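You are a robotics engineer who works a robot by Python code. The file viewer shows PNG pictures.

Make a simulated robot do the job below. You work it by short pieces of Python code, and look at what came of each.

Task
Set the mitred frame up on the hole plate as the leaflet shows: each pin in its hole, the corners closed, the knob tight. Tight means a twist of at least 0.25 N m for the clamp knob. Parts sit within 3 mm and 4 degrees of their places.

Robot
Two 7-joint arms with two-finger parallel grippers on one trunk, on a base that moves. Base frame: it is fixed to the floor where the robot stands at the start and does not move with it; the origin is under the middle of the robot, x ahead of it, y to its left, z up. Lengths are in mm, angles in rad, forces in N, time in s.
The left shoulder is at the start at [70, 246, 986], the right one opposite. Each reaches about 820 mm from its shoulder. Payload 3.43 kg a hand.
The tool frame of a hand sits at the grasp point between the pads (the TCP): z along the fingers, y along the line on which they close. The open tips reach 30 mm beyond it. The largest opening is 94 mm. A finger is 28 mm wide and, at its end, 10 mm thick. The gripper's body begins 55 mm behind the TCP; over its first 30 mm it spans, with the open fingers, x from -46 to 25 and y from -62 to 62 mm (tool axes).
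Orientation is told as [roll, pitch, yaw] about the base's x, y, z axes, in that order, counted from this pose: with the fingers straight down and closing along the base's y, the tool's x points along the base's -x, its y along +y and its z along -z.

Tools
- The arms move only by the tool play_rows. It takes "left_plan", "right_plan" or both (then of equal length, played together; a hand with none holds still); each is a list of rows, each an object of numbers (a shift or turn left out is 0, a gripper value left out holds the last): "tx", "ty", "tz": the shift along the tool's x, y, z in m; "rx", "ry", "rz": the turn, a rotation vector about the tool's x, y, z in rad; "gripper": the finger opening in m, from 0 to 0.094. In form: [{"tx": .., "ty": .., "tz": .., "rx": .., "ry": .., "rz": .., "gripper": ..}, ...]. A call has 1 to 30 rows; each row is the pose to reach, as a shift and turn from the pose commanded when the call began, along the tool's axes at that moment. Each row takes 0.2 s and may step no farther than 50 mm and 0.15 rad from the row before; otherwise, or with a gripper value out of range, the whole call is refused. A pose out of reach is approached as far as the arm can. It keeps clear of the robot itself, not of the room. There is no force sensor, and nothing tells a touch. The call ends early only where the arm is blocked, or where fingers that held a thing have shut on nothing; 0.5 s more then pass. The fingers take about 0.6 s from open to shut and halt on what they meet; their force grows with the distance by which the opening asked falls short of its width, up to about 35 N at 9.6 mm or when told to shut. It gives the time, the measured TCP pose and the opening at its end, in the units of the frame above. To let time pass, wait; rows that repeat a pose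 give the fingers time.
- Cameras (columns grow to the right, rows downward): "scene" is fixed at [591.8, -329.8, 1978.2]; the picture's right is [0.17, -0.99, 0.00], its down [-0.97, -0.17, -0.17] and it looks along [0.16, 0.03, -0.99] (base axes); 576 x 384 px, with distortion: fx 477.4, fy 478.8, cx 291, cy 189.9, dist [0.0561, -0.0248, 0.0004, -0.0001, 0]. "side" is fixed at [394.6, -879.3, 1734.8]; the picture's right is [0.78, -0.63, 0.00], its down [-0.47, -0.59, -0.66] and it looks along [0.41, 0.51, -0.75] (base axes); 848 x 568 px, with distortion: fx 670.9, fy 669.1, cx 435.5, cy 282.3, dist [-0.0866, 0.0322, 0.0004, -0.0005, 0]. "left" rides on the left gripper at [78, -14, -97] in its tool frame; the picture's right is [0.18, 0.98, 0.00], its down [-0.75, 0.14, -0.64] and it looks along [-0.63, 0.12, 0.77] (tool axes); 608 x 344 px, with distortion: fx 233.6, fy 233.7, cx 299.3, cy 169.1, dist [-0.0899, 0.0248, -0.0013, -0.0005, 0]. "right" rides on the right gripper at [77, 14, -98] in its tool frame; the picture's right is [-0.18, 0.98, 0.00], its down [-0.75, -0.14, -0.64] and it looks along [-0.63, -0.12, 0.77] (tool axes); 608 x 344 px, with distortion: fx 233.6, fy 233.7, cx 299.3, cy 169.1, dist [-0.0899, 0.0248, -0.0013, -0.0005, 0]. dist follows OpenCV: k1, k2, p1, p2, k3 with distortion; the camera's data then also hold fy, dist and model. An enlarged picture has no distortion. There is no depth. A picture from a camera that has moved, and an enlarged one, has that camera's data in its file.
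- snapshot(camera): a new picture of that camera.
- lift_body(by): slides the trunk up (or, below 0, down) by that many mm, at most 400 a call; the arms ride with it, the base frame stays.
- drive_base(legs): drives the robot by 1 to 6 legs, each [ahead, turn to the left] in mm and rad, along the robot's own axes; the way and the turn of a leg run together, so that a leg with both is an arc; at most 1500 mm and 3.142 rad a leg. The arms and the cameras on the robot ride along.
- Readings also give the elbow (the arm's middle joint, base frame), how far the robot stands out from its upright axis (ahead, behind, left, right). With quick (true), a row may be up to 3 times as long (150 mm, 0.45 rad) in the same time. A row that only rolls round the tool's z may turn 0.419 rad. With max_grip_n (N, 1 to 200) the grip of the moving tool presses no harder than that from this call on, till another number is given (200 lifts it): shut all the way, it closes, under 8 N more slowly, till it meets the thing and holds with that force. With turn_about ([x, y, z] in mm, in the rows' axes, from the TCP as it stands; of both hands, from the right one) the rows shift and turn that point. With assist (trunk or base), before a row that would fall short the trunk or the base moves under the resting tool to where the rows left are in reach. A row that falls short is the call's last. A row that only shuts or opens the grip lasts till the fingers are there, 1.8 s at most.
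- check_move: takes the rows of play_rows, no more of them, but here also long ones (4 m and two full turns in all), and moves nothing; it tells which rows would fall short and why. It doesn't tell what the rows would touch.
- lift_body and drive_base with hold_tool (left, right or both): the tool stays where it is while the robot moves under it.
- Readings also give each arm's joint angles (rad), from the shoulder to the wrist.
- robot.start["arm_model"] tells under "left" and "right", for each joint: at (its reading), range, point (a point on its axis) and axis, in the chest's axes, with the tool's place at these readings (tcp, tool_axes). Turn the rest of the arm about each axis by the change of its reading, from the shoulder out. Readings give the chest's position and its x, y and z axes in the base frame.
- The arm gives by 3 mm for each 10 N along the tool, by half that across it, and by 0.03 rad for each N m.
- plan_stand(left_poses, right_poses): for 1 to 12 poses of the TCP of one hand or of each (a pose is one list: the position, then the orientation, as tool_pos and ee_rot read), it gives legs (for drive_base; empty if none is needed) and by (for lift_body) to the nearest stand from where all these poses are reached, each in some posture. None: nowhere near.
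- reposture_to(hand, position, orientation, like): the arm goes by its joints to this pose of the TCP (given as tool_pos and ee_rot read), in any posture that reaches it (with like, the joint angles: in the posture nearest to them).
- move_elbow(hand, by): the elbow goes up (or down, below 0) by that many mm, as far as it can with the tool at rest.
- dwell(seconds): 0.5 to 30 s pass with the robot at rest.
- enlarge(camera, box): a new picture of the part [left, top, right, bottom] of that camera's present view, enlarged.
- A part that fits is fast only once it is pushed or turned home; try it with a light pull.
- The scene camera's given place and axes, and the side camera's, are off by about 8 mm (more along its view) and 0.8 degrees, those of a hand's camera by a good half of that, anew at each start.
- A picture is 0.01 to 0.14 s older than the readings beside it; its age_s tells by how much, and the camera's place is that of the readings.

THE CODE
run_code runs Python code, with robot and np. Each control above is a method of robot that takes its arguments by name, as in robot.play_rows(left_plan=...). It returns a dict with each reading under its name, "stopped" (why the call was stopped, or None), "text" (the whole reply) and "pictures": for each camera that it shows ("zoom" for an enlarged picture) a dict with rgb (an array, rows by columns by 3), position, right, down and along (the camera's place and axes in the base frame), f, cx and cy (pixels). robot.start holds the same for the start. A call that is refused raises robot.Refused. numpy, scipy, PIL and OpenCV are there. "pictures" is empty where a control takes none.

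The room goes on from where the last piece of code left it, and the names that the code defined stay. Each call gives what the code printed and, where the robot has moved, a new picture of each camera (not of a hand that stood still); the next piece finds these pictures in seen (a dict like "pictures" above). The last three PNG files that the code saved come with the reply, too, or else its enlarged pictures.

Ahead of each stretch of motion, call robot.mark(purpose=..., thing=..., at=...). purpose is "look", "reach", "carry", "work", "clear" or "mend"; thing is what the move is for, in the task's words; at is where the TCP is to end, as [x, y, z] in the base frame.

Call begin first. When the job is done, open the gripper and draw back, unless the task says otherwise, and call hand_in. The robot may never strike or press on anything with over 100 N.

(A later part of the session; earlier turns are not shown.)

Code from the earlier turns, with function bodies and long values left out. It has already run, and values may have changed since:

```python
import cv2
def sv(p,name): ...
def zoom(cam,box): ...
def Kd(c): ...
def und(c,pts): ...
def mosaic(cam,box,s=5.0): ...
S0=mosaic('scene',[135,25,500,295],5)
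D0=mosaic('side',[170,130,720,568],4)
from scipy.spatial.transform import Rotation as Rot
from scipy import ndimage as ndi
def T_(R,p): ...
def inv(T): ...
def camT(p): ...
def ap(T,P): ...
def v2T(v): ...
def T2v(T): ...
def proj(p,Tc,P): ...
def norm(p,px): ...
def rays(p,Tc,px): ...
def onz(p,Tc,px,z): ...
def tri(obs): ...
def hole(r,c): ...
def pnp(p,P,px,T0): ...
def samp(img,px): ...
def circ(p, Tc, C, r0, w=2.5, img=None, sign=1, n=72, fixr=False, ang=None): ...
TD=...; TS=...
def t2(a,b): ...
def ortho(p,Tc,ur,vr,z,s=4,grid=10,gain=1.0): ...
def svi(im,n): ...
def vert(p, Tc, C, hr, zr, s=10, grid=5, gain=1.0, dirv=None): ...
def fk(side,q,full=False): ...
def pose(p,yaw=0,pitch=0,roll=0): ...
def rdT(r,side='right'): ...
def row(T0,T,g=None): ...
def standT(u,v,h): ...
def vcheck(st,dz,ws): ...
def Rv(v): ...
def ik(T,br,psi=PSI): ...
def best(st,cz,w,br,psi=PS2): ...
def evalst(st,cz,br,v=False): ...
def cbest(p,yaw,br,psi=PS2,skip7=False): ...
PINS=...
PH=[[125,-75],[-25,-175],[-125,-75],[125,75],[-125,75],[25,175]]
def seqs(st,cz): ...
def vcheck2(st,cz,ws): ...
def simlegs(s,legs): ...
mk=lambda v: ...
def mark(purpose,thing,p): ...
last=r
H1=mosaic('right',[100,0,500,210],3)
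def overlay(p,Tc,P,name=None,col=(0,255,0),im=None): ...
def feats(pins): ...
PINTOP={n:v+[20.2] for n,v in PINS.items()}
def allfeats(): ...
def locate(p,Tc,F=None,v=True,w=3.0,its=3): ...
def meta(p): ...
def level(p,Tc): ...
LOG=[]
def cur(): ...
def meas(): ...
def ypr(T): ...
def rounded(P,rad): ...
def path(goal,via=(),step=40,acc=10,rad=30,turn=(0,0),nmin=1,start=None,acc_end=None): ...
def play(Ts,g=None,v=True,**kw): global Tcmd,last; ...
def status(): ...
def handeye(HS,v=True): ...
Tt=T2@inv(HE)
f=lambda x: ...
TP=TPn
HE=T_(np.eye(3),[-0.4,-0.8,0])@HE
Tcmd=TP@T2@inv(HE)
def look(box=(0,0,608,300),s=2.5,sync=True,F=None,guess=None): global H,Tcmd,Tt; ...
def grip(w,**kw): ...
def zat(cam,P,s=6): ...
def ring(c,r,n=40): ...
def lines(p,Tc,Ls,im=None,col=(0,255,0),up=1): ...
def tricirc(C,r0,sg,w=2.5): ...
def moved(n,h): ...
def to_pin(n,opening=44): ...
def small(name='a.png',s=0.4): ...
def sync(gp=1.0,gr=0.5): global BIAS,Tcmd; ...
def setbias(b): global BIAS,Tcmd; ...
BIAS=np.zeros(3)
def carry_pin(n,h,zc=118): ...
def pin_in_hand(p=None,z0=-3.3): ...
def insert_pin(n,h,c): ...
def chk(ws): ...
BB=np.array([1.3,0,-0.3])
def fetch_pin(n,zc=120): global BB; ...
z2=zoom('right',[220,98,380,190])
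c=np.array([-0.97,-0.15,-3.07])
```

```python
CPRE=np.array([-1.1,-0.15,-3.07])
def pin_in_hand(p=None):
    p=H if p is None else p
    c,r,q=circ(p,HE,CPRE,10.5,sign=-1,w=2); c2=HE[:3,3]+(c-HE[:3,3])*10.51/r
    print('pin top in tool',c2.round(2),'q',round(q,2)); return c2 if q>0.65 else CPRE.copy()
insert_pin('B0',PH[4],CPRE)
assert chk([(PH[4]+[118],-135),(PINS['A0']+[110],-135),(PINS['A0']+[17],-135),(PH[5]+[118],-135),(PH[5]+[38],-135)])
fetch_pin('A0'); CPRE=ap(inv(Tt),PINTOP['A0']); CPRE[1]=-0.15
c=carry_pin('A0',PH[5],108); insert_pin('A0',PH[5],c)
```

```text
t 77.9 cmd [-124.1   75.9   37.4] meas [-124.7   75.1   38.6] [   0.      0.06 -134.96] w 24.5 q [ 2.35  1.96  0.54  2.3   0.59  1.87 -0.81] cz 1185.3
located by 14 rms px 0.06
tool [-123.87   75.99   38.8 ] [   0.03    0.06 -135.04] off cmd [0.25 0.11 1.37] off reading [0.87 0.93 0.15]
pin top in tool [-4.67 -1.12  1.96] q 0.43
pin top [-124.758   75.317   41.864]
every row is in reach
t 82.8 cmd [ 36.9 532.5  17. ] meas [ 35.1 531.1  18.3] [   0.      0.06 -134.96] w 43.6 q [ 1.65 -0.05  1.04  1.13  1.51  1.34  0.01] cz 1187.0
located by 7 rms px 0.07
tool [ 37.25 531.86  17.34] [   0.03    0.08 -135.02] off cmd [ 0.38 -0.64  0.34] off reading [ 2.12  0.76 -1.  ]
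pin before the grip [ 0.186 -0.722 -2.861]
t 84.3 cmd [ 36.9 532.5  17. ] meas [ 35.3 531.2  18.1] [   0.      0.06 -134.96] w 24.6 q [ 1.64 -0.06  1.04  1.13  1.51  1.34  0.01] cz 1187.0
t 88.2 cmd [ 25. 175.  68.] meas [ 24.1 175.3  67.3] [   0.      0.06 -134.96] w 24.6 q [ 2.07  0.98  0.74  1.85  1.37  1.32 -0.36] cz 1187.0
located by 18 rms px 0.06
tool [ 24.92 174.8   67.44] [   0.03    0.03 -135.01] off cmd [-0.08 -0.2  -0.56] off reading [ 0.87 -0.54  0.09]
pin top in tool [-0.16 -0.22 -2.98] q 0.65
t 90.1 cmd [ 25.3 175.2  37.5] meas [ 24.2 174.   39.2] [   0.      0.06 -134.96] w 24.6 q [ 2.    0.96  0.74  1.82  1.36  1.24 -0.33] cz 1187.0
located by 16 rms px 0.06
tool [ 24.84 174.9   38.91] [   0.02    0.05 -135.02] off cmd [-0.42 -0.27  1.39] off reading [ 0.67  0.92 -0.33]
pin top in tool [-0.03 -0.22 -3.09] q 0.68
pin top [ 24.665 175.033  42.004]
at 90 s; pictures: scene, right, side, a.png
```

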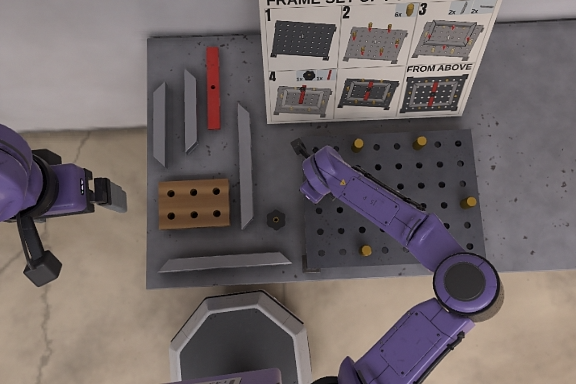

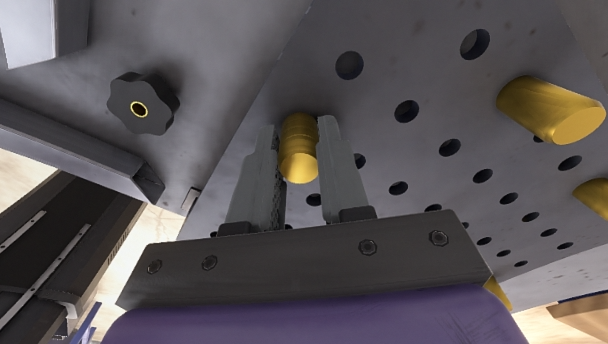

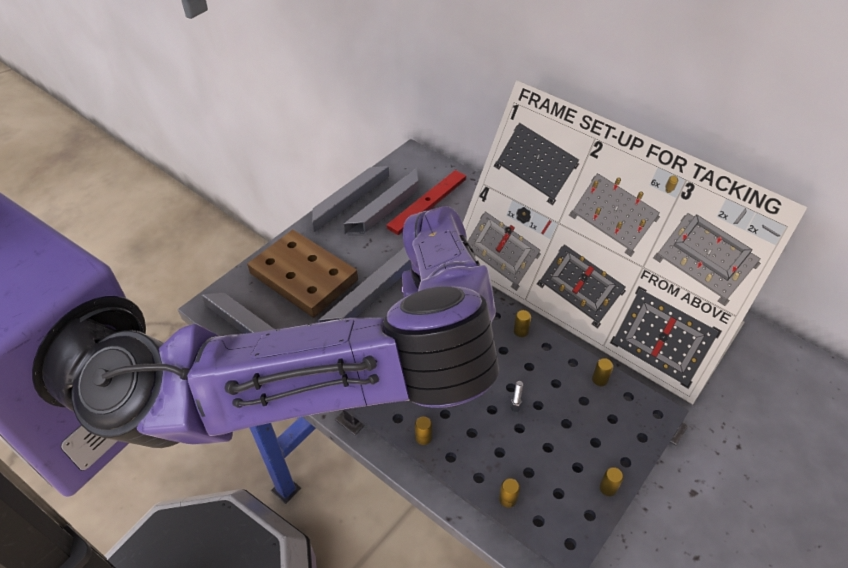

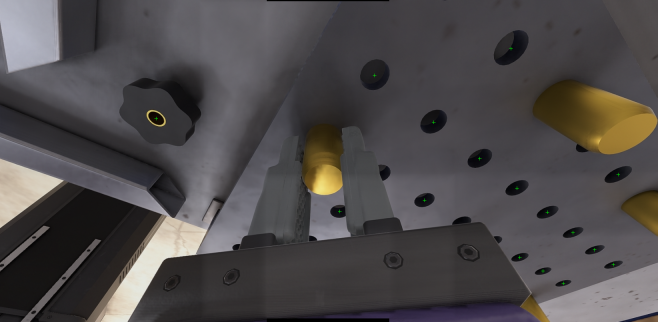

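```python
def tubeT(u,v,a,z=-50): return T_(Rv([0,0,np.radians(a)]),[u,v,z])   # local +y = long (outer) edge
TUB={'L1':(tubeT(-133.2,404.5,90.95),292.),'L2':(tubeT(101,349,0),292.),'S1':(tubeT(214.2,559.8,179.6),192.),'S2':(tubeT(248.3,481.7,0),192.)}
def tubelines(L,h=30):
    o=np.array([[-L/2-15,15],[L/2+15,15],[L/2-15,-15],[-L/2+15,-15],[-L/2-15,15]])
    return [np.c_[o,np.full(5,h)],np.c_[o,np.zeros(5)]]
def prof(p,Tc,A,B,n,rng=5,N=25):
    g=p['rgb'].astype(np.float32).mean(2); ds=np.linspace(-rng,rng,101); P=np.linspace(A,B,N)[:,None]+ds[None,:,None]*np.array(n,float)
    return ds,samp(g,proj(p,Tc,P)).mean(0)
def peaks(ds,I,k=3):
    G=np.gradient(I,ds); j=[i for i in range(1,len(G)-1) if abs(G[i])>=abs(G[i-1]) and abs(G[i])>abs(G[i+1]) and abs(G[i])>0.3*abs(G).max()]
    j=sorted(sorted(j,key=lambda i:-abs(G[i]))[:k]); return [(round(float(ds[i]),1),int(G[i])) for i in j]
for n,(T,L) in TUB.items():
    print(n)
    for pn,p,Tc in (('S',S0,TS),('D',D0,TD),('H',H1,H1['T'])):
        C=inv(T)@Tc; o=[]
        for sg in (-1,1): o.append(peaks(*[ndi.gaussian_filter1d(x,1.5) if i else x for i,x in enumerate(prof(p,C,[sg*(L/2-9),-9,30],[sg*(L/2+9),9,30],[sg,0,0]))],k=2))
        print('  ',pn,'cam',C[:3,3].round(0),'ends',o)
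        o=[]
        for y in (-15,15):
            for x0 in (-L/2+25,L/2-65): o.append(peaks(*[ndi.gaussian_filter1d(x,1.5) if i else x for i,x in enumerate(prof(p,C,[x0,y,30],[x0+40,y,30],[0,1,0]))],k=2))
        print('      sides',o)
rows=[]
for n,(T,L) in TUB.items():
    rows.append(np.hstack([ortho(p,inv(T)@Tc,(sg*L/2-22,sg*L/2+22),(-22,22),30,s=7,grid=5,gain=1.4) for p,Tc in((S0,TS),(D0,TD)) for sg in(-1,1)]))
svi(np.vstack(rows),'a.png')
```

```text
L1
   S cam [-142.   39. 1185.] ends [[(-1.0, -57)], [(-0.4, -27), (0.3, -27)]]
      sides [[(0.5, 51)], [(0.5, 63)], [(-2.6, 107), (-0.7, -55)], [(-2.6, 134), (-1.8, -88)]]
   D cam [-631.  359.  930.] ends [[(-0.7, -68)], [(0.7, -12)]]
      sides [[(1.2, 57)], [(1.4, 50)], [(-2.2, 71), (-0.4, -83)], [(-2.2, 68), (-0.4, -68)]]
   H cam [-139.  122.  603.] ends [[(-1.0, -31)], [(0.0, -13)]]
      sides [[(1.0, 42)], [(1.2, 43)], [(-2.4, 61), (-0.5, -53)], [(-2.4, 44), (-0.2, -30)]]
L2
   S cam [-271.  -87. 1185.] ends [[(-0.8, -81), (4.2, -67)], [(-0.3, -52)]]
      sides [[(-1.1, 11), (1.3, 23)], [(-1.1, 22), (0.7, 30)], [(-1.8, -16), (0.2, -31)], [(0.3, -39)]]
   D cam [-582. -581.  930.] ends [[(-1.8, 54), (-0.5, -82)], [(-0.4, -29)]]
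      sides [[(-0.9, 23), (1.0, 17)], [(-0.8, 25), (0.9, 14)], [(-2.0, -19), (-0.7, -46)], [(-0.6, -31)]]
   H cam [-354.  -85.  603.] ends [[(-0.2, -43)], [(-0.2, -16)]]
      sides [[(1.0, 29)], [(0.6, 27)], [(0.0, -30)], [(0.2, -30)]]
S1
   S cam [ 382.  300. 1185.] ends [[(1.3, -40)], [(-1.0, 24), (0.1, -67)]]
      sides [[(0.0, 68)], [(0.0, 64)], [(-1.4, -26), (-0.4, -19)], [(-1.5, -25), (-0.5, -16)]]
   D cam [690. 797. 930.] ends [[(2.6, -14)], [(0.5, -34)]]
      sides [[(0.8, -39)], [(0.8, -60)], [(-1.1, -12), (0.9, -23)], [(-1.2, -12), (0.9, -21)]]
   H cam [465. 299. 603.] ends [[(-3.7, 0), (4.6, 0)], [(3.9, -4)]]
      sides [[(-4.7, 0), (-1.9, 0)], [(-3.1, 0), (-2.0, 0)], [(-4.5, -1), (-0.1, -1)], [(-3.7, 0), (3.0, 0)]]
S2
   S cam [-418. -219. 1185.] ends [[(-2.2, 50), (-1.1, -85)], [(-0.1, -44)]]
      sides [[(-4.1, 13), (1.2, 23)], [(-4.1, 12), (0.9, 26)], [(-0.1, -45)], [(0.0, -42)]]
   D cam [-730. -714.  930.] ends [[(-2.4, 33), (-0.9, -62)], [(-0.1, -22)]]
      sides [[(-0.9, 22), (1.0, 15)], [(-1.0, 26), (0.8, 13)], [(-0.6, -44)], [(-0.6, -34)]]
   H cam [-502. -218.  603.] ends [[(-2.5, 0), (-1.9, 0)], [(0.2, -10)]]
      sides [[(-4.3, 2), (0.4, 8)], [(0.3, 26)], [(-3.9, -1), (2.7, 0)], [(-0.2, -13)]]
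at 90 s; pictures: a.png
```

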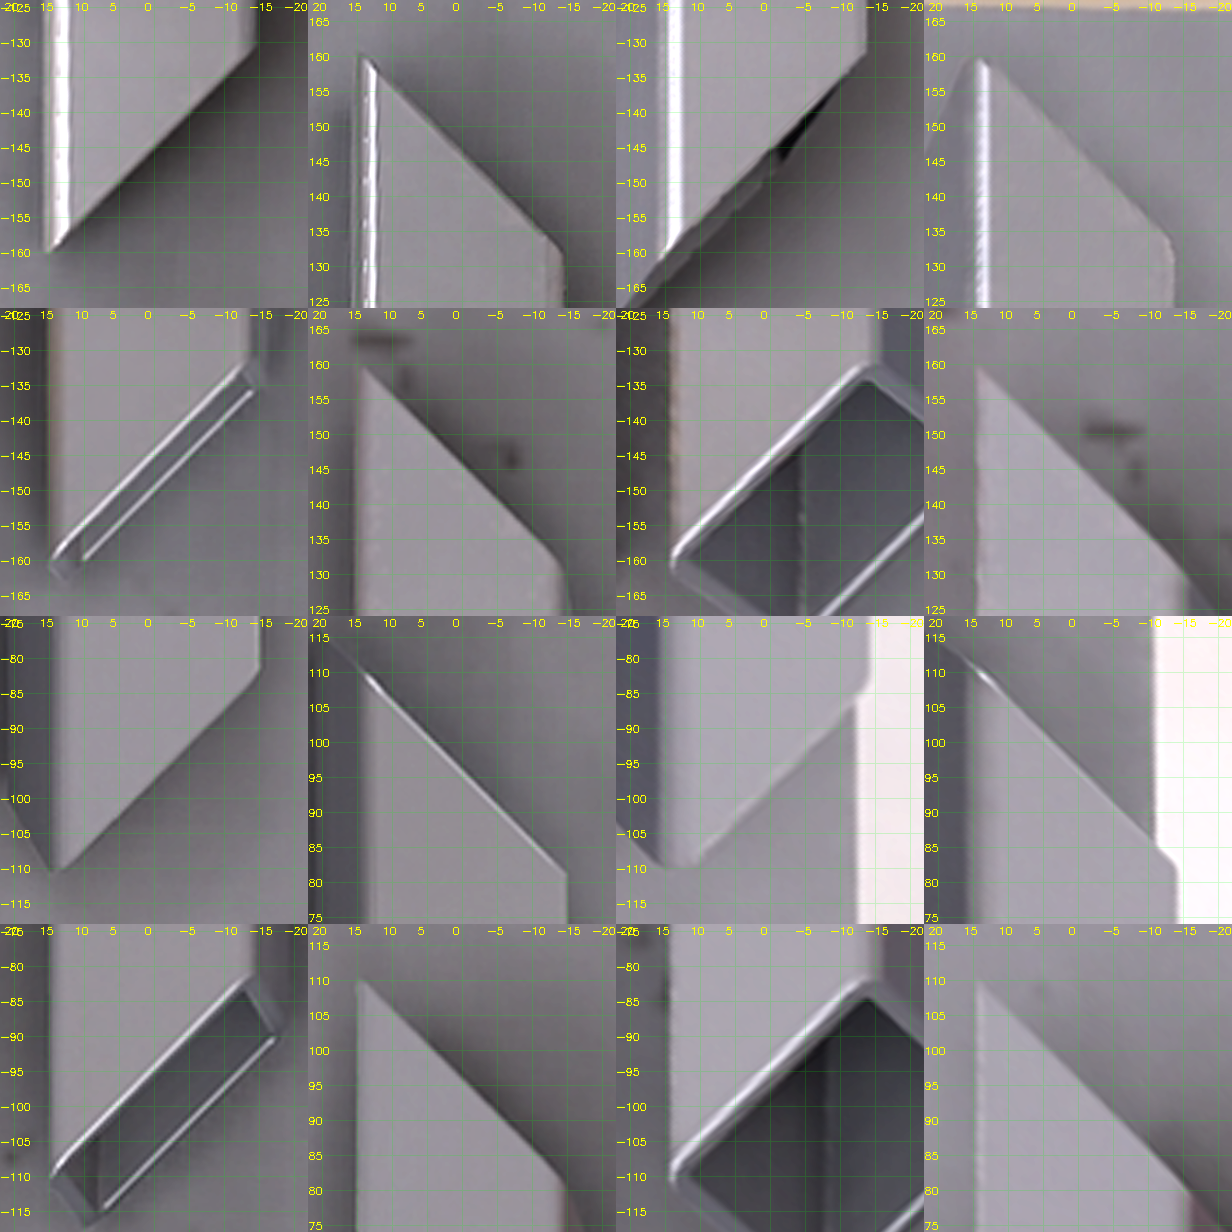

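```python
TUB={'L1':(tubeT(-133.35,404.75,90.98),292.),'L2':(tubeT(101.1,349.35,-0.03),292.),'S1':(tubeT(214.7,560.0,179.6),192.),'S2':(tubeT(248.6,481.9,-0.03),192.)}
assert chk([(PH[5]+[100],-135),([101,349,80],-180),([101,349,-13],-180),([101,349,100],-180),([70,200,100],-225),([96,0,100],-270),([96,0,36],-270)])
c=cur()[:3,3]; mark('clear','pin',[c[0],c[1],90]); grip(50,v=False)
g=list(TUB['L2'][0][:2,3]); mark('reach','long tube',g+[-13.5])
play(path(pose(g+[-13.5],-180.03),via=[[c[0],c[1],115],g+[85]],rad=[40,50],step=40,acc=10,acc_end=7,turn=(45,50)))
look(sync=False); 
svi(cv2.resize(lines(H,inv(TUB['L2'][0])@H['T'],tubelines(292),im=overlay(H,H['T'],H['obs'][0])),None,fx=.7,fy=.7,interpolation=cv2.INTER_AREA),'a.png')
print(inv(Tt)@TUB['L2'][0])
```

```text
every row is in reach
t 93.8 cmd [101.1 349.4 -13.5] meas [ 99.6 348.6 -12.3] [  0.23   0.23 179.89] w 49.5 q [1.65 0.36 0.96 1.26 1.5  1.23 0.55] cz 1187.0
located by 4 rms px 0.04
tool [101.12 347.83 -12.51] [  0.19   0.12 179.82] off cmd [ 0.02 -1.52  0.99] off reading [ 1.53 -0.77 -0.25]
[[ 1.    -0.003  0.002 -0.107]
 [-0.003 -1.     0.003 -1.65 ]
 [ 0.002 -0.003 -1.    37.487]
 [ 0.     0.     0.     1.   ]]
at 94 s; pictures: scene, right, side, a.png
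```

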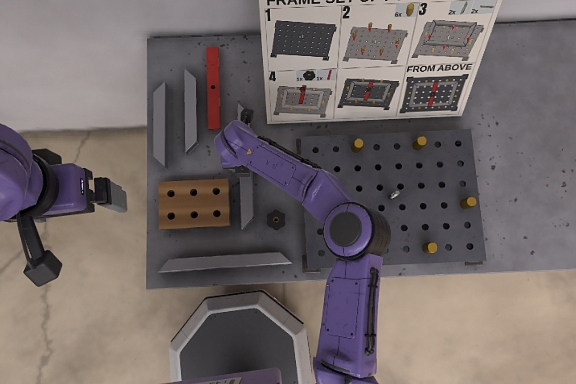

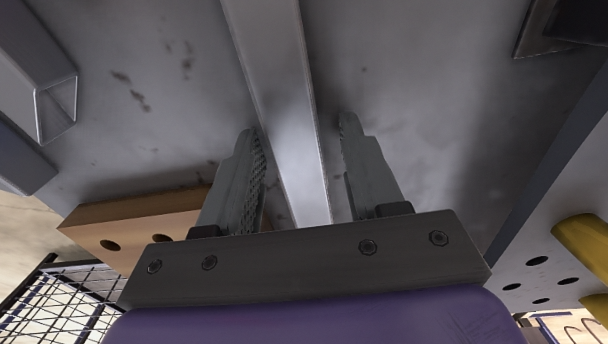

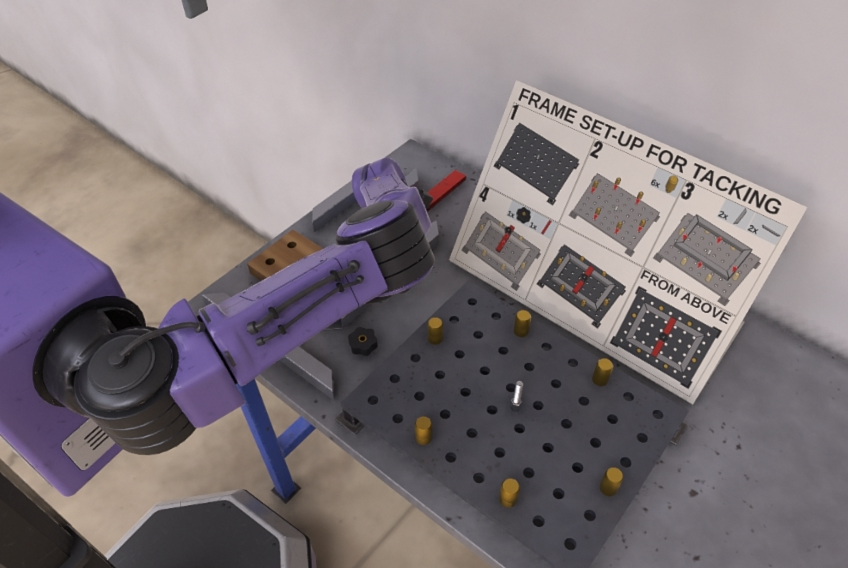

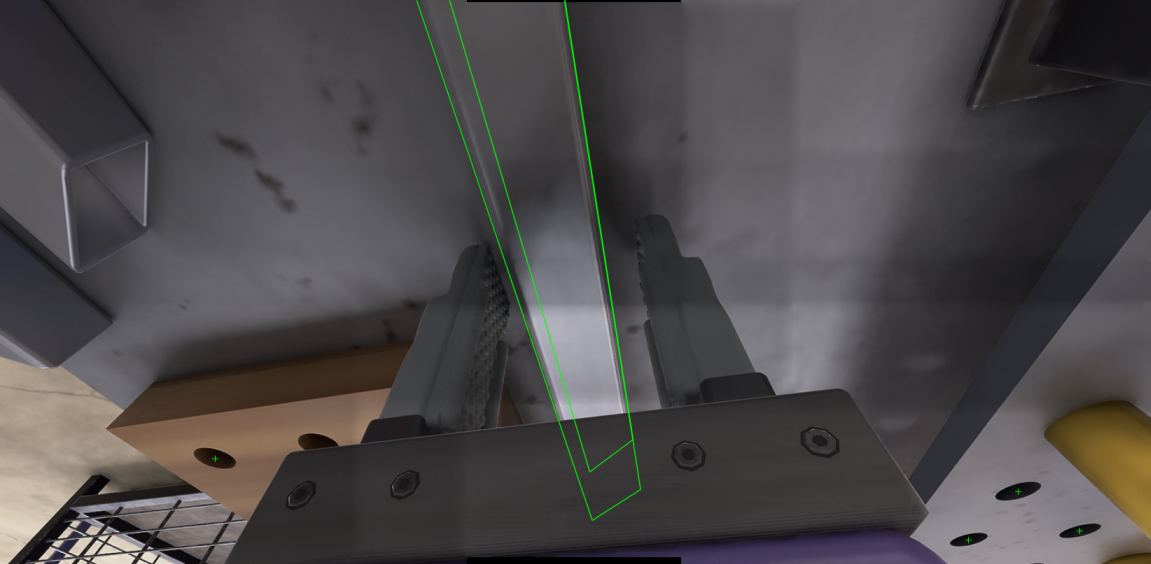

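```python
INH=inv(Tt)@TUB['L2'][0]; sync([0.5,0.5,0.5],0.3)
grip(0,max_grip_n=200); assert 26<last['right_gripper_width']<32
mark('carry','long tube',[96,0,37]); c=cur()[:3,3]
Ts=path(pose([96,0,84],-270),via=[[c[0],c[1],105],[70,170,108],[96,0,108]],rad=[45,90,18],step=35,acc=6,turn=(85,35))
ends=np.array([ap(T@INH,[[161,15,0],[-161,15,0],[131,-15,0],[-131,-15,0]]) for T in Ts]).reshape(-1,3)
e=ends[ends[:,1]<300]; print(len(Ts),'leaflet gap',(210+0.55*(e[:,2]+45)-e[:,0]).min(),'lowest over plate',ends[ends[:,1]<230][:,2].min())
play(Ts)
look(sync=False); small()
```

```text
t 94.5 cmd [101.1 348.6 -13. ] meas [ 99.5 349.  -12.2] [   0.34    0.23 -179.99] w 30.0 q [1.65 0.36 0.96 1.26 1.5  1.23 0.55] cz 1187.0
21 leaflet gap 24.459246713838724 lowest over plate 46.191373848870484
t 99.5 cmd [96.  0. 84.] meas [95.9  1.2 84.7] [ 0.   -0.17 90.27] w 30.0 q [1.99 1.07 0.78 1.32 1.47 1.45 1.35] cz 1185.5
located by 15 rms px 0.05
tool [95.07 -0.67 84.06] [-0.03 -0.3  90.28] off cmd [-0.93 -0.67  0.06] off reading [-0.87 -1.82 -0.68]
at 100 s; pictures: scene, right, side, a.png
```

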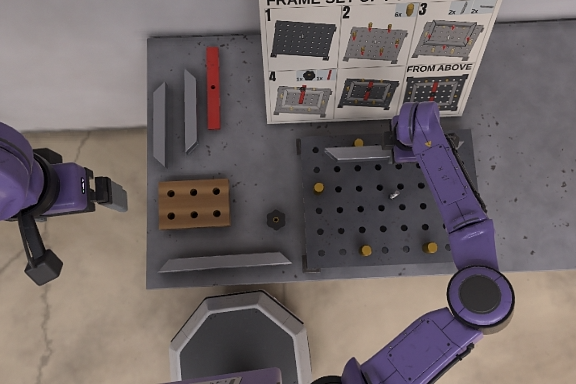

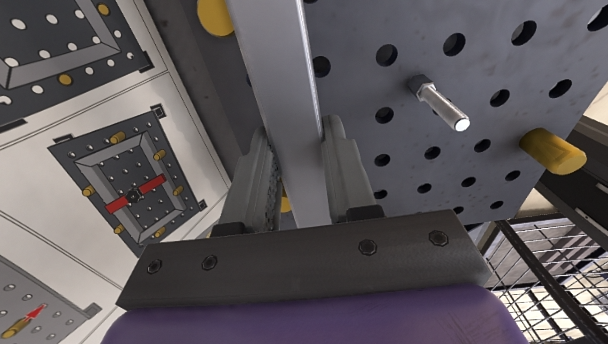

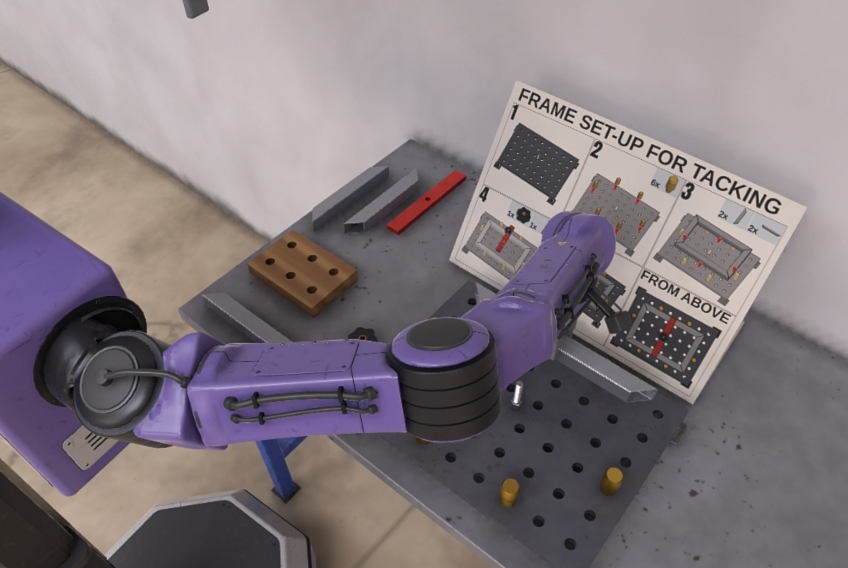

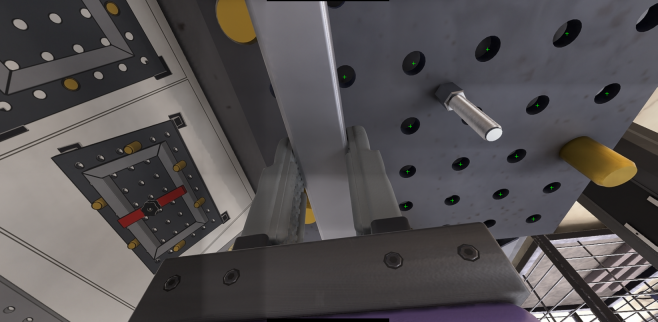

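```python
def inhand(INH,y=-0.15):
    # the jaws centre and square the part; its place along them and its pitch stay
    I=INH.copy(); I[1,3]=y; x=I[:3,0].copy(); x[1]=0; x/=np.linalg.norm(x); yy=np.array([0,np.sign(I[1,1]),0.]); I[:3,:3]=np.array([x,yy,np.cross(x,yy)]).T; return I
def endviews(T,L,name='a.png',s=7):
    ims=[]
    for cam in ('scene','side'):
        for sg in (-1,1):
            z=zat(cam,ap(T,[sg*L/2,0,30])); ur=(sg*L/2-24,sg*L/2+24)
            im=ortho(z,inv(T)@z['T'],ur,(-24,24),30,s=s,grid=0,gain=1.4)
            o=tubelines(L)[0]
            for a,b in zip(o[:-1],o[1:]):
                for q in np.linspace(a,b,int(np.linalg.norm(b-a)/3)+1): cv2.circle(im,(int(round((24-q[1])*s)),int(round((ur[1]-q[0])*s))),1,(0,255,0),-1)
            ims.append(im)
            print(cam,sg,peaks(*[ndi.gaussian_filter1d(x,1.5) if i else x for i,x in enumerate(prof(z,inv(T)@z['T'],[sg*(L/2-9),-9,30],[sg*(L/2+9),9,30],[sg,0,0]))],k=2),
              'sides',[peaks(*[ndi.gaussian_filter1d(x,1.5) if i else x for i,x in enumerate(prof(z,inv(T)@z['T'],[sg*(L/2-45),y,30],[sg*(L/2-18),y,30],[0,1,0]))],k=2) for y in(-15,15)])
    svi(np.hstack(ims),name)
def handsides(I):
    return [[peaks(*[ndi.gaussian_filter1d(x,1.5) if i else x for i,x in enumerate(prof(H,inv(I)@HE,[x0,y,30],[x0+15,y,30],[0,1,0],rng=3))],k=2) for y in(-15,15)] for x0 in(-55,45)]
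I=inhand(INH); TT=Tt@I; print(TT[:3,3],Rot.from_matrix(TT[:3,:3]).as_euler('xyz',degrees=True))
endviews(TT,292); print(handsides(I))
```

```text
[95.244 -0.361 46.575] [  0.034   0.42  -89.715]
scene -1 [(-0.4, 79), (0.4, -124)] sides [[(0.4, 126), (1.9, -136)], [(-0.9, -107)]]
scene 1 [(-1.2, 23), (-0.1, -74)] sides [[(-0.5, 0), (0.0, 0)], [(-4.7, -9), (-3.9, 12)]]
side -1 [(0.1, -58)] sides [[(-0.7, 1), (4.8, 1)], [(-1.5, -28)]]
side 1 [(-0.6, 32), (0.2, -75)] sides [[(-1.1, 98), (0.8, -124)], [(-1.2, -96)]]
[[[(-2.0, 10), (-1.4, -6)], [(-0.8, -132)]], [[(0.1, 177), (1.0, 149)], [(-0.7, -191)]]]
at 100 s; pictures: a.png
```

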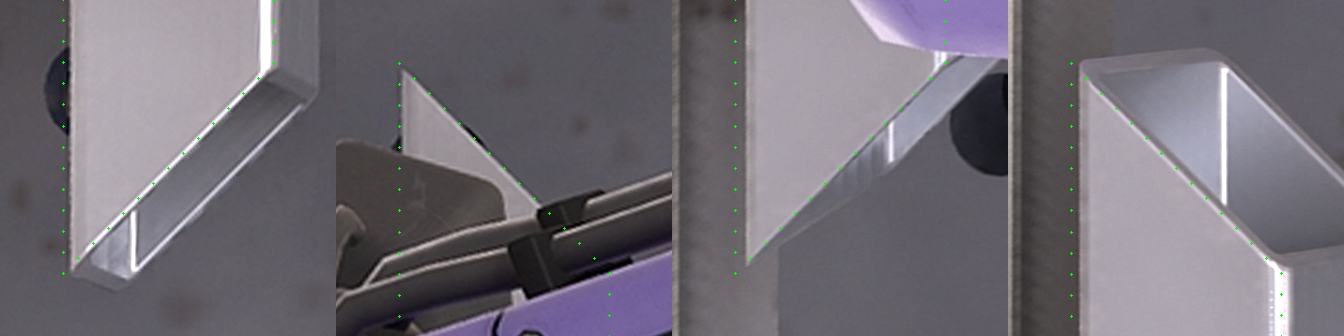

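```python
def rep(T): print('part',T[:3,3].round(2),Rot.from_matrix(T[:3,:3]).as_euler('xyz',degrees=True).round(2))
def up(T,dz): T=T.copy(); T[2,3]+=dz; return T
sync(1,0.6); GT=tubeT(96,0,-90,0); G=GT@inv(I)
play(path(up(G,3),via=[up(G,40)[:3,3]],rad=5,step=10,acc=4))
look(sync=False); rep(Tt@I)
sync(1,0.8); play(path(up(G,-0.6),step=2,acc=2))
look(sync=False); rep(Tt@I); endviews(GT,292)
```

```text
t 101.3 cmd [95.9 -0.  40.5] meas [96.5  2.4 40.5] [ 0.06  0.23 89.87] w 30.0 q [1.88 1.04 0.8  1.28 1.5  1.34 1.39] cz 1185.5
located by 12 rms px 0.07
tool [95.71 -0.07 40.63] [ 0.01  0.17 89.82] off cmd [-0.14 -0.04  0.14] off reading [-0.8  -2.44  0.08]
part [95.85 -0.08  3.14] [ -0.01  -0.05 -90.18]
t 102.1 cmd [95.9 -0.  36.9] meas [95.2  1.5 36.5] [ 0.06  0.23 89.87] w 30.0 q [1.87 1.03 0.8  1.28 1.51 1.34 1.39] cz 1185.6
located by 12 rms px 0.08
tool [95.71 -0.12 37.61] [-0.01  0.16 89.81] off cmd [-0.14 -0.09  0.72] off reading [ 0.5  -1.64  1.06]
part [95.86 -0.12  0.12] [  0.01  -0.04 -90.19]
scene -1 [(-0.9, 74), (0.0, -123)] sides [[(0.7, 128), (2.1, -130)], [(-0.7, -115)]]
scene 1 [(-0.2, 37), (0.8, -101)] sides [[(1.1, -3), (4.5, -3)], [(0.7, -4), (3.0, -5)]]
side -1 [(-0.3, -43), (2.7, -13)] sides [[(-4.8, -14)], [(3.2, 3), (4.6, 3)]]
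side 1 [(0.1, 39), (1.0, -89)] sides [[(-1.5, 103), (0.3, -115)], [(-3.0, -37), (-1.6, -92)]]
at 102 s; pictures: scene, right, side, a.png
```

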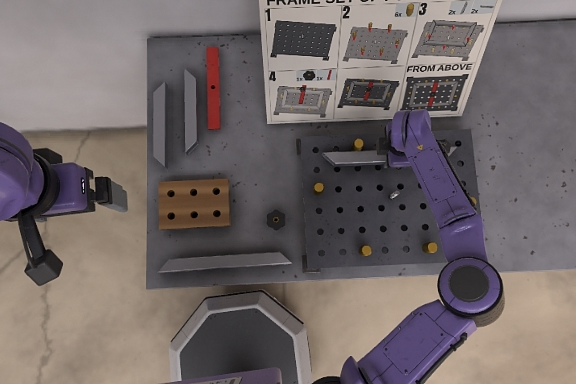

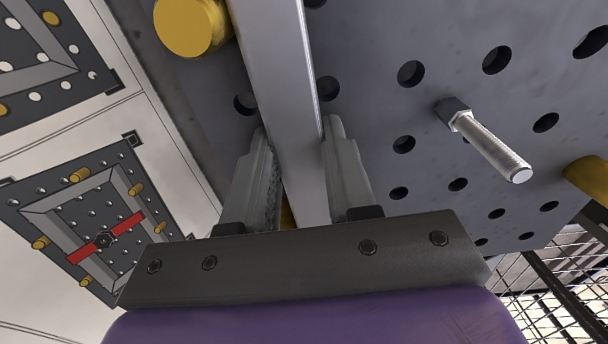

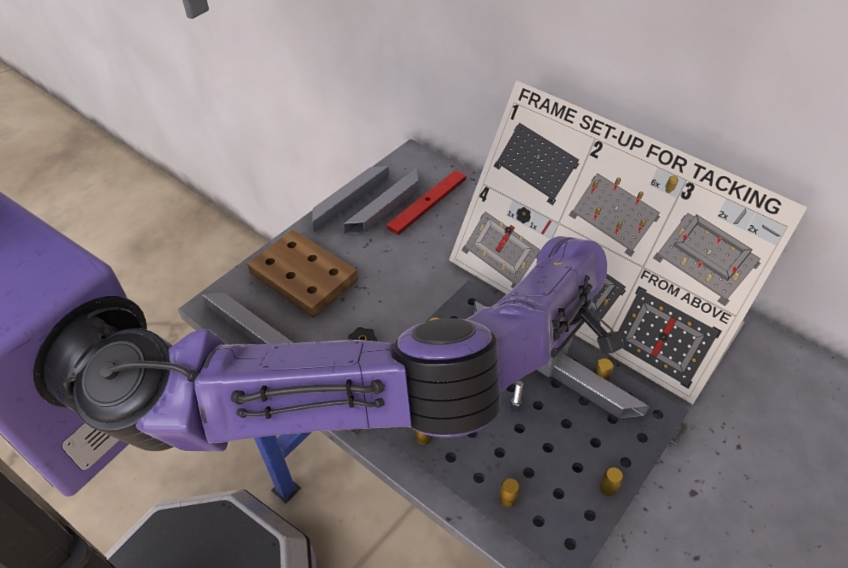

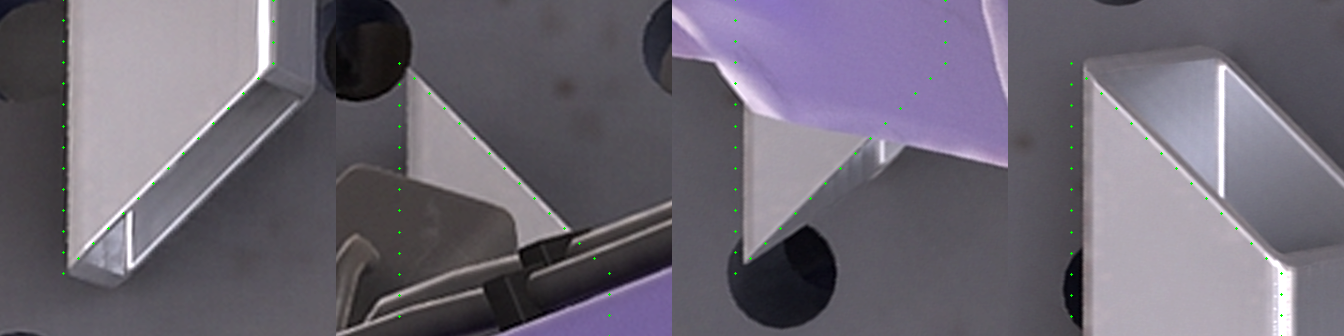

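```python
def path(goal,via=(),step=40,acc=10,rad=30,turn=(0,0),nmin=1,start=None,acc_end=None,spin=0):
    T0=cur() if start is None else start
    pts,s=rounded([T0[:3,3],*via,goal[:3,3]],rad); L=s[-1]
    rv=Rot.from_matrix(T0[:3,:3].T@goal[:3,:3]).as_rotvec(); an=np.linalg.norm(rv)
    if spin and np.sign(-rv[2])!=spin: rv=rv/an*(an-2*np.pi); an=np.linalg.norm(rv)
    ss=np.linspace(0,L,600); fr=((ss-turn[0])/max(L-turn[0]-turn[1],1e-9)).clip(0,1)
    vm=np.minimum(step,0.135/np.maximum(an*np.gradient(fr,ss),1e-9)); ds=ss[1]
    v=vm.copy(); v[0]=v[-1]=min(0.5,vm.min())
    for i in range(1,600): v[i]=min(v[i],np.sqrt(v[i-1]**2+2*acc*ds))
    for i in range(598,-1,-1): v[i]=min(v[i],np.sqrt(v[i+1]**2+2*(acc_end or acc)*ds))
    tt=np.r_[0,np.cumsum(2*ds/(v[1:]+v[:-1]))]; n=max(nmin,int(np.ceil(tt[-1])))
    si=np.interp(np.arange(1,n+1)/n*tt[-1],tt,ss)
    return [T_(T0[:3,:3]@Rv(rv*np.interp(x,ss,fr)),[np.interp(x,s,pts[:,j]) for j in range(3)]) for x in si]
def mkrows(Ts,gs):
    rows=[]; prev=np.zeros(3)
    for T,gg in zip(Ts,gs):
        d=row(Tcmd,TP@T,gg); rv=np.array([d['rx'],d['ry'],d['rz']]); an=np.linalg.norm(rv)
        if an>1e-6:
            alt=rv/an*(an-2*np.pi)
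            if np.linalg.norm(alt-prev)<np.linalg.norm(rv-prev): rv=alt
        d.update(rx=float(rv[0]),ry=float(rv[1]),rz=float(rv[2])); prev=rv; rows.append(d)
    return rows
def play(Ts,g=None,v=True,check=False,**kw):
    global Tcmd,last
    gs=list(g) if np.iterable(g) else [g]*len(Ts)
    for i in range(0,len(Ts),30):
        rows=mkrows(Ts[i:i+30],gs[i:i+30])
        if check:
            t=robot.check_move(right_plan=rows)['text']; assert t.startswith('every row'),t
        last=robot.play_rows(right_plan=rows,**kw); Tcmd=TP@Ts[i:i+30][-1]
        LOG.append((Tcmd.copy(),rdT(last),last['right_gripper_width']))
        if last['stopped']:
            print(last['text']); raise RuntimeError('stopped: '+str(last['stopped']))
    if v: status()
PLACED={'L2':Tt@I}
g=list(TUB['L1'][0][:2,3]); c=cur()[:3,3]
assert chk([([96,0,110],-270),([0,200,110],-180),(g+[80],-89),(g+[-13],-89),(g+[105],-89),([-90,0,105],-90),([-96,0,36],-90)])
Ts=path(pose(g+[35],-89.02),via=[[c[0],c[1],125],g+[90]],rad=[40,45],step=40,acc=10,turn=(55,0),spin=1); print(len(Ts))
mark('clear','long tube',[c[0],c[1],95]); grip(48,v=False)
mark('reach','long tube',g+[-13.5]); play(Ts,check=True)
look(sync=False); small()
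```

```text
every row is in reach
28
t 109.5 cmd [-133.4  404.8   35. ] meas [-132.5  405.9   34.2] [ -0.06  -0.34 -89.07] w 47.8 q [ 1.92  0.39  0.92  2.14  1.28  1.14 -0.18] cz 1184.0
located by 3 rms px 0.0
tool [-132.67  406.83   33.37] [  0.13  -0.29 -89.12] off cmd [ 0.68  2.08 -1.63] off reading [-0.14  0.89 -0.88]
at 109 s; pictures: scene, right, side, a.png
```

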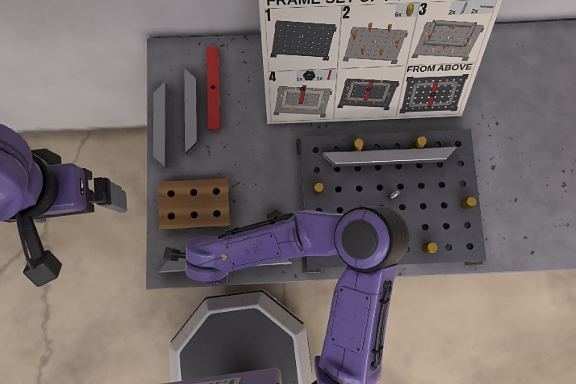

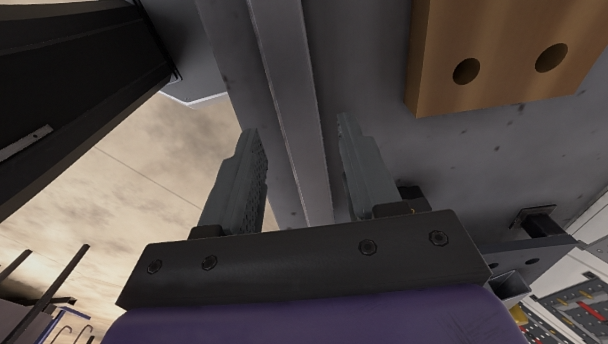

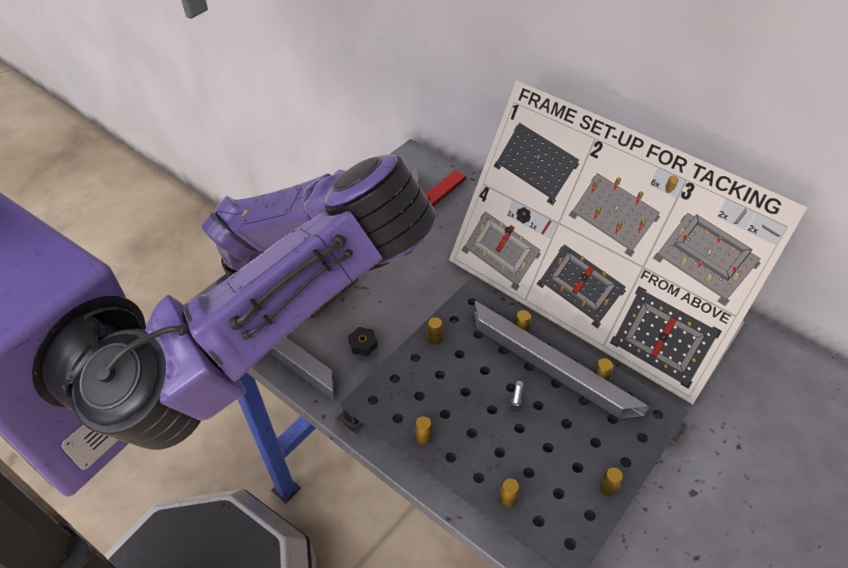

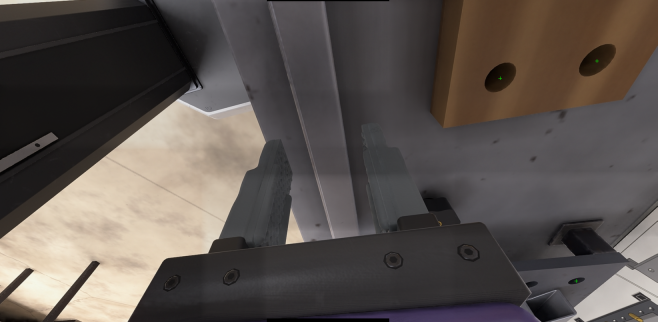

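```python
endviews(PLACED['L2'],292,'b.png')
sync(0.85,0.7)
play(path(pose(g+[-13.5],-89.02),step=20,acc=8))
Tt=cur(); Tt[:3,:3]=meas()[:3,:3]; INH=inv(Tt)@TUB['L1'][0]; I=inhand(INH)
grip(0); assert 26<last['right_gripper_width']<32
GT=tubeT(-96.05,0.35,89.85,0); G=GT@inv(I)
mark('carry','long tube',G[:3,3]); c=cur()[:3,3]
Ts=path(up(G,47),via=[[c[0],c[1],102],[-94,0,102]],rad=[35,16],step=35,acc=6,turn=(85,35))
print(np.array([ap(T@I,[-161,15,0]) for T in Ts])[4:12])
play(Ts,check=True)
look(sync=False); small('c.png'); TT=Tt@I; rep(TT); endviews(TT,292); print(handsides(I))
```

```text
scene -1 [(-0.4, 74), (0.4, -139)] sides [[(0.5, 152), (2.0, -147)], [(-0.9, -109)]]
scene 1 [(-0.9, 33), (0.0, -104)] sides [[(0.7, 133), (1.9, -84)], [(-0.7, -79)]]
side -1 [(0.1, -64)] sides [[(-0.1, 89), (1.6, -68)], [(-1.5, -121)]]
side 1 [(-0.4, 39), (0.5, -89)] sides [[(-1.2, 103), (0.6, -114)], [(-2.8, -37), (-1.4, -92)]]
t 110.8 cmd [-133.4  404.8  -13.5] meas [-134.3  403.1  -13.2] [  0.     0.23 -89.18] w 47.8 q [ 1.82  0.35  0.86  2.09  1.18  1.07 -0.11] cz 1184.0
t 111.4 cmd [-133.4  404.8  -13.5] meas [-134.   403.4  -13.4] [  0.     0.23 -89.18] w 29.7 q [ 1.82  0.35  0.86  2.09  1.18  1.07 -0.11] cz 1184.0
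[[-145.742  243.37    25.002]
 [-145.222  236.298   55.516]
 [-142.466  205.191   66.055]
 [-139.422  171.114   66.   ]
 [-136.377  137.039   65.945]
 [-133.333  102.963   65.89 ]
 [-130.288   68.888   65.835]
 [-127.244   34.814   65.78 ]]
t 116.0 cmd [-95.9   0.3  83.5] meas [-95.3  -1.4  81.8] [ -0.11   0.34 -90.04] w 29.7 q [ 2.4   1.98  0.73  2.1   0.6   2.06 -1.94] cz 1183.5
located by 14 rms px 0.13
tool [-95.32  -0.45  82.54] [  0.02   0.33 -90.11] off cmd [ 0.58 -0.8  -0.96] off reading [-0.03  0.92  0.7 ]
part [-95.46  -0.39  46.04] [-0.02 -0.1  89.89]
scene -1 [(-1.1, -32)] sides [[(0.7, 14), (2.8, 5)], [(-2.9, 48), (-2.1, -29)]]
scene 1 [(-0.6, -31), (1.6, -50)] sides [[(0.2, 85)], [(-2.9, 184), (1.5, -110)]]
side -1 [(0.1, -79)] sides [[(1.1, 82)], [(-2.2, 102), (-0.7, -104)]]
side 1 [(0.5, -73)] sides [[(1.0, 107)], [(-2.4, 86), (-0.6, -52)]]
[[[(-2.3, 17), (-1.8, -28)], [(-1.3, 56), (-0.8, -144)]], [[(0.1, 95), (1.0, 35)], [(-2.9, 122), (-0.8, -307)]]]
at 116 s; pictures: scene, right, side, b.png, c.png, a.png
```

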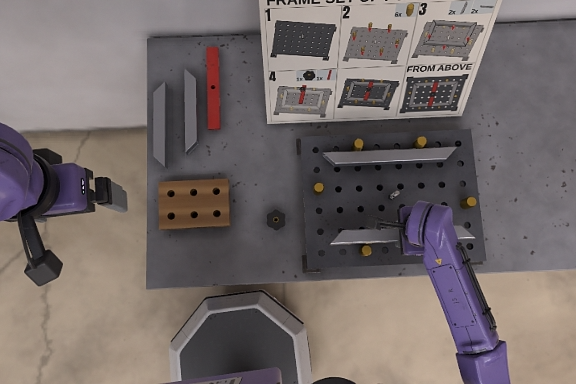

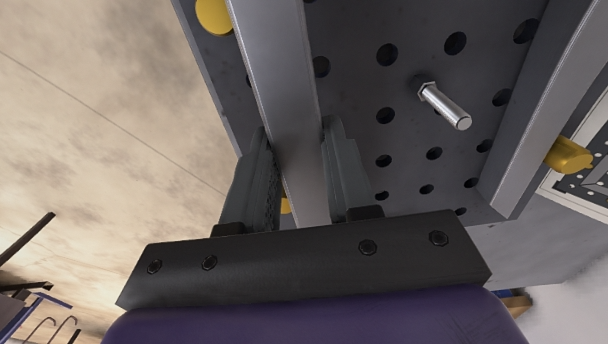

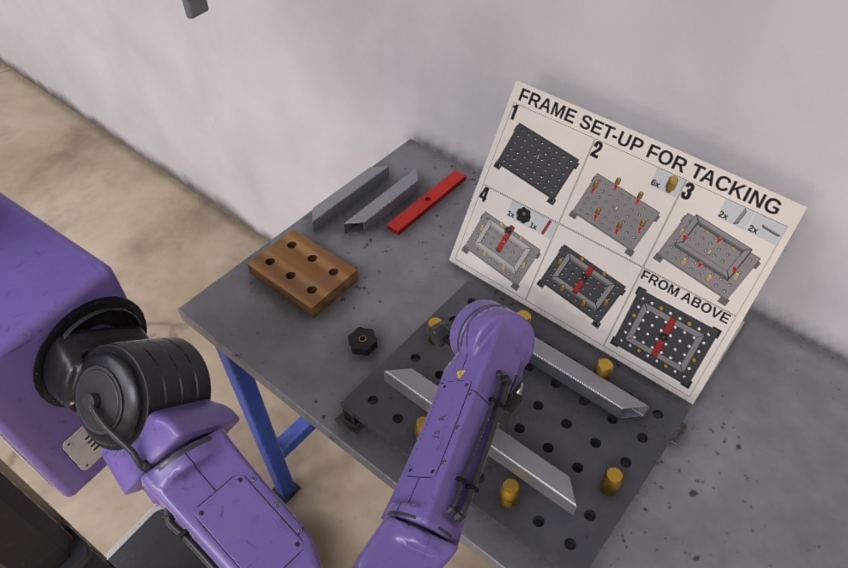

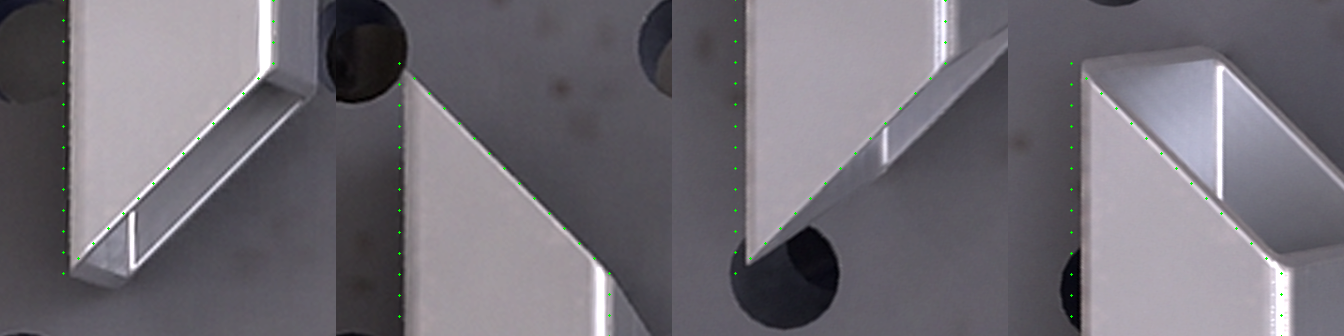

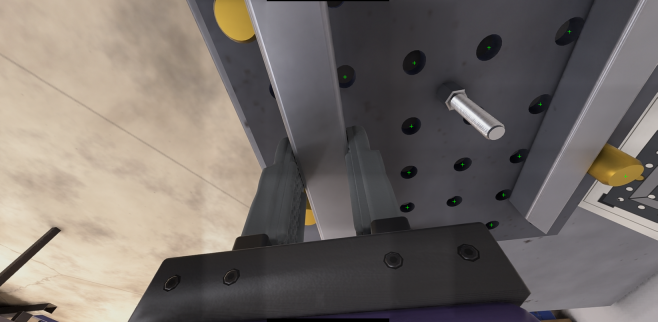

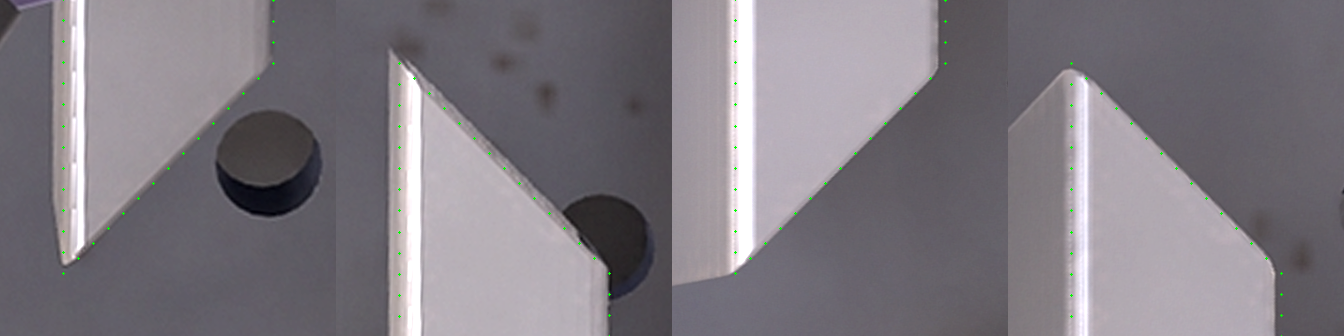

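```python
I=I@T_(np.eye(3),[0.2,0,0])
sync(1,0.7); GT=tubeT(-96.3,0.35,89.85,0); G=GT@inv(I)
play(path(up(G,3),via=[up(G,40)[:3,3]],rad=5,step=10,acc=4))
look(sync=False); rep(Tt@I)
sync(1,0.8); play(path(up(G,-0.6),step=2,acc=2))
look(sync=False); rep(Tt@I); endviews(Tt@I,292); PLACED['L1']=Tt@I
```

```text
t 117.7 cmd [-96.2   0.1  39.5] meas [-97.    0.1  39.7] [ -0.06   0.34 -90.04] w 29.7 q [ 2.44  2.01  0.59  2.07  0.57  1.94 -1.89] cz 1184.8
located by 11 rms px 0.28
tool [-96.69   0.7   39.85] [ -0.     0.41 -90.03] off cmd [-0.54  0.55  0.35] off reading [0.32 0.58 0.11]
part [-96.84   1.02   3.35] [ 0.   -0.18 89.97]
t 118.7 cmd [-96.2   0.1  35.9] meas [-95.6   0.4  37.6] [ -0.11   0.34 -90.1 ] w 29.7 q [ 2.45  2.01  0.57  2.07  0.57  1.93 -1.89] cz 1184.9
located by 10 rms px 0.26
tool [-96.19  -0.06  36.85] [ -0.06   0.25 -90.04] off cmd [-0.04 -0.21  0.95] off reading [-0.57 -0.5  -0.79]
part [-96.38   0.15   0.35] [ 0.06 -0.03 89.96]
scene -1 [(-1.2, -31), (-0.3, -43)] sides [[(0.4, 48)], [(-2.7, 78), (-1.9, -44)]]
scene 1 [(1.6, -95)] sides [[(0.1, 100)], [(-3.0, 180), (-1.2, -93)]]
side -1 [(-0.1, -101)] sides [[(1.2, 95), (2.4, 29)], [(-2.1, 101), (-0.5, -109)]]
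side 1 [(0.1, -88)] sides [[(1.1, 125)], [(-2.2, 72), (-0.4, -52)]]
at 119 s; pictures: scene, right, side, a.png
```

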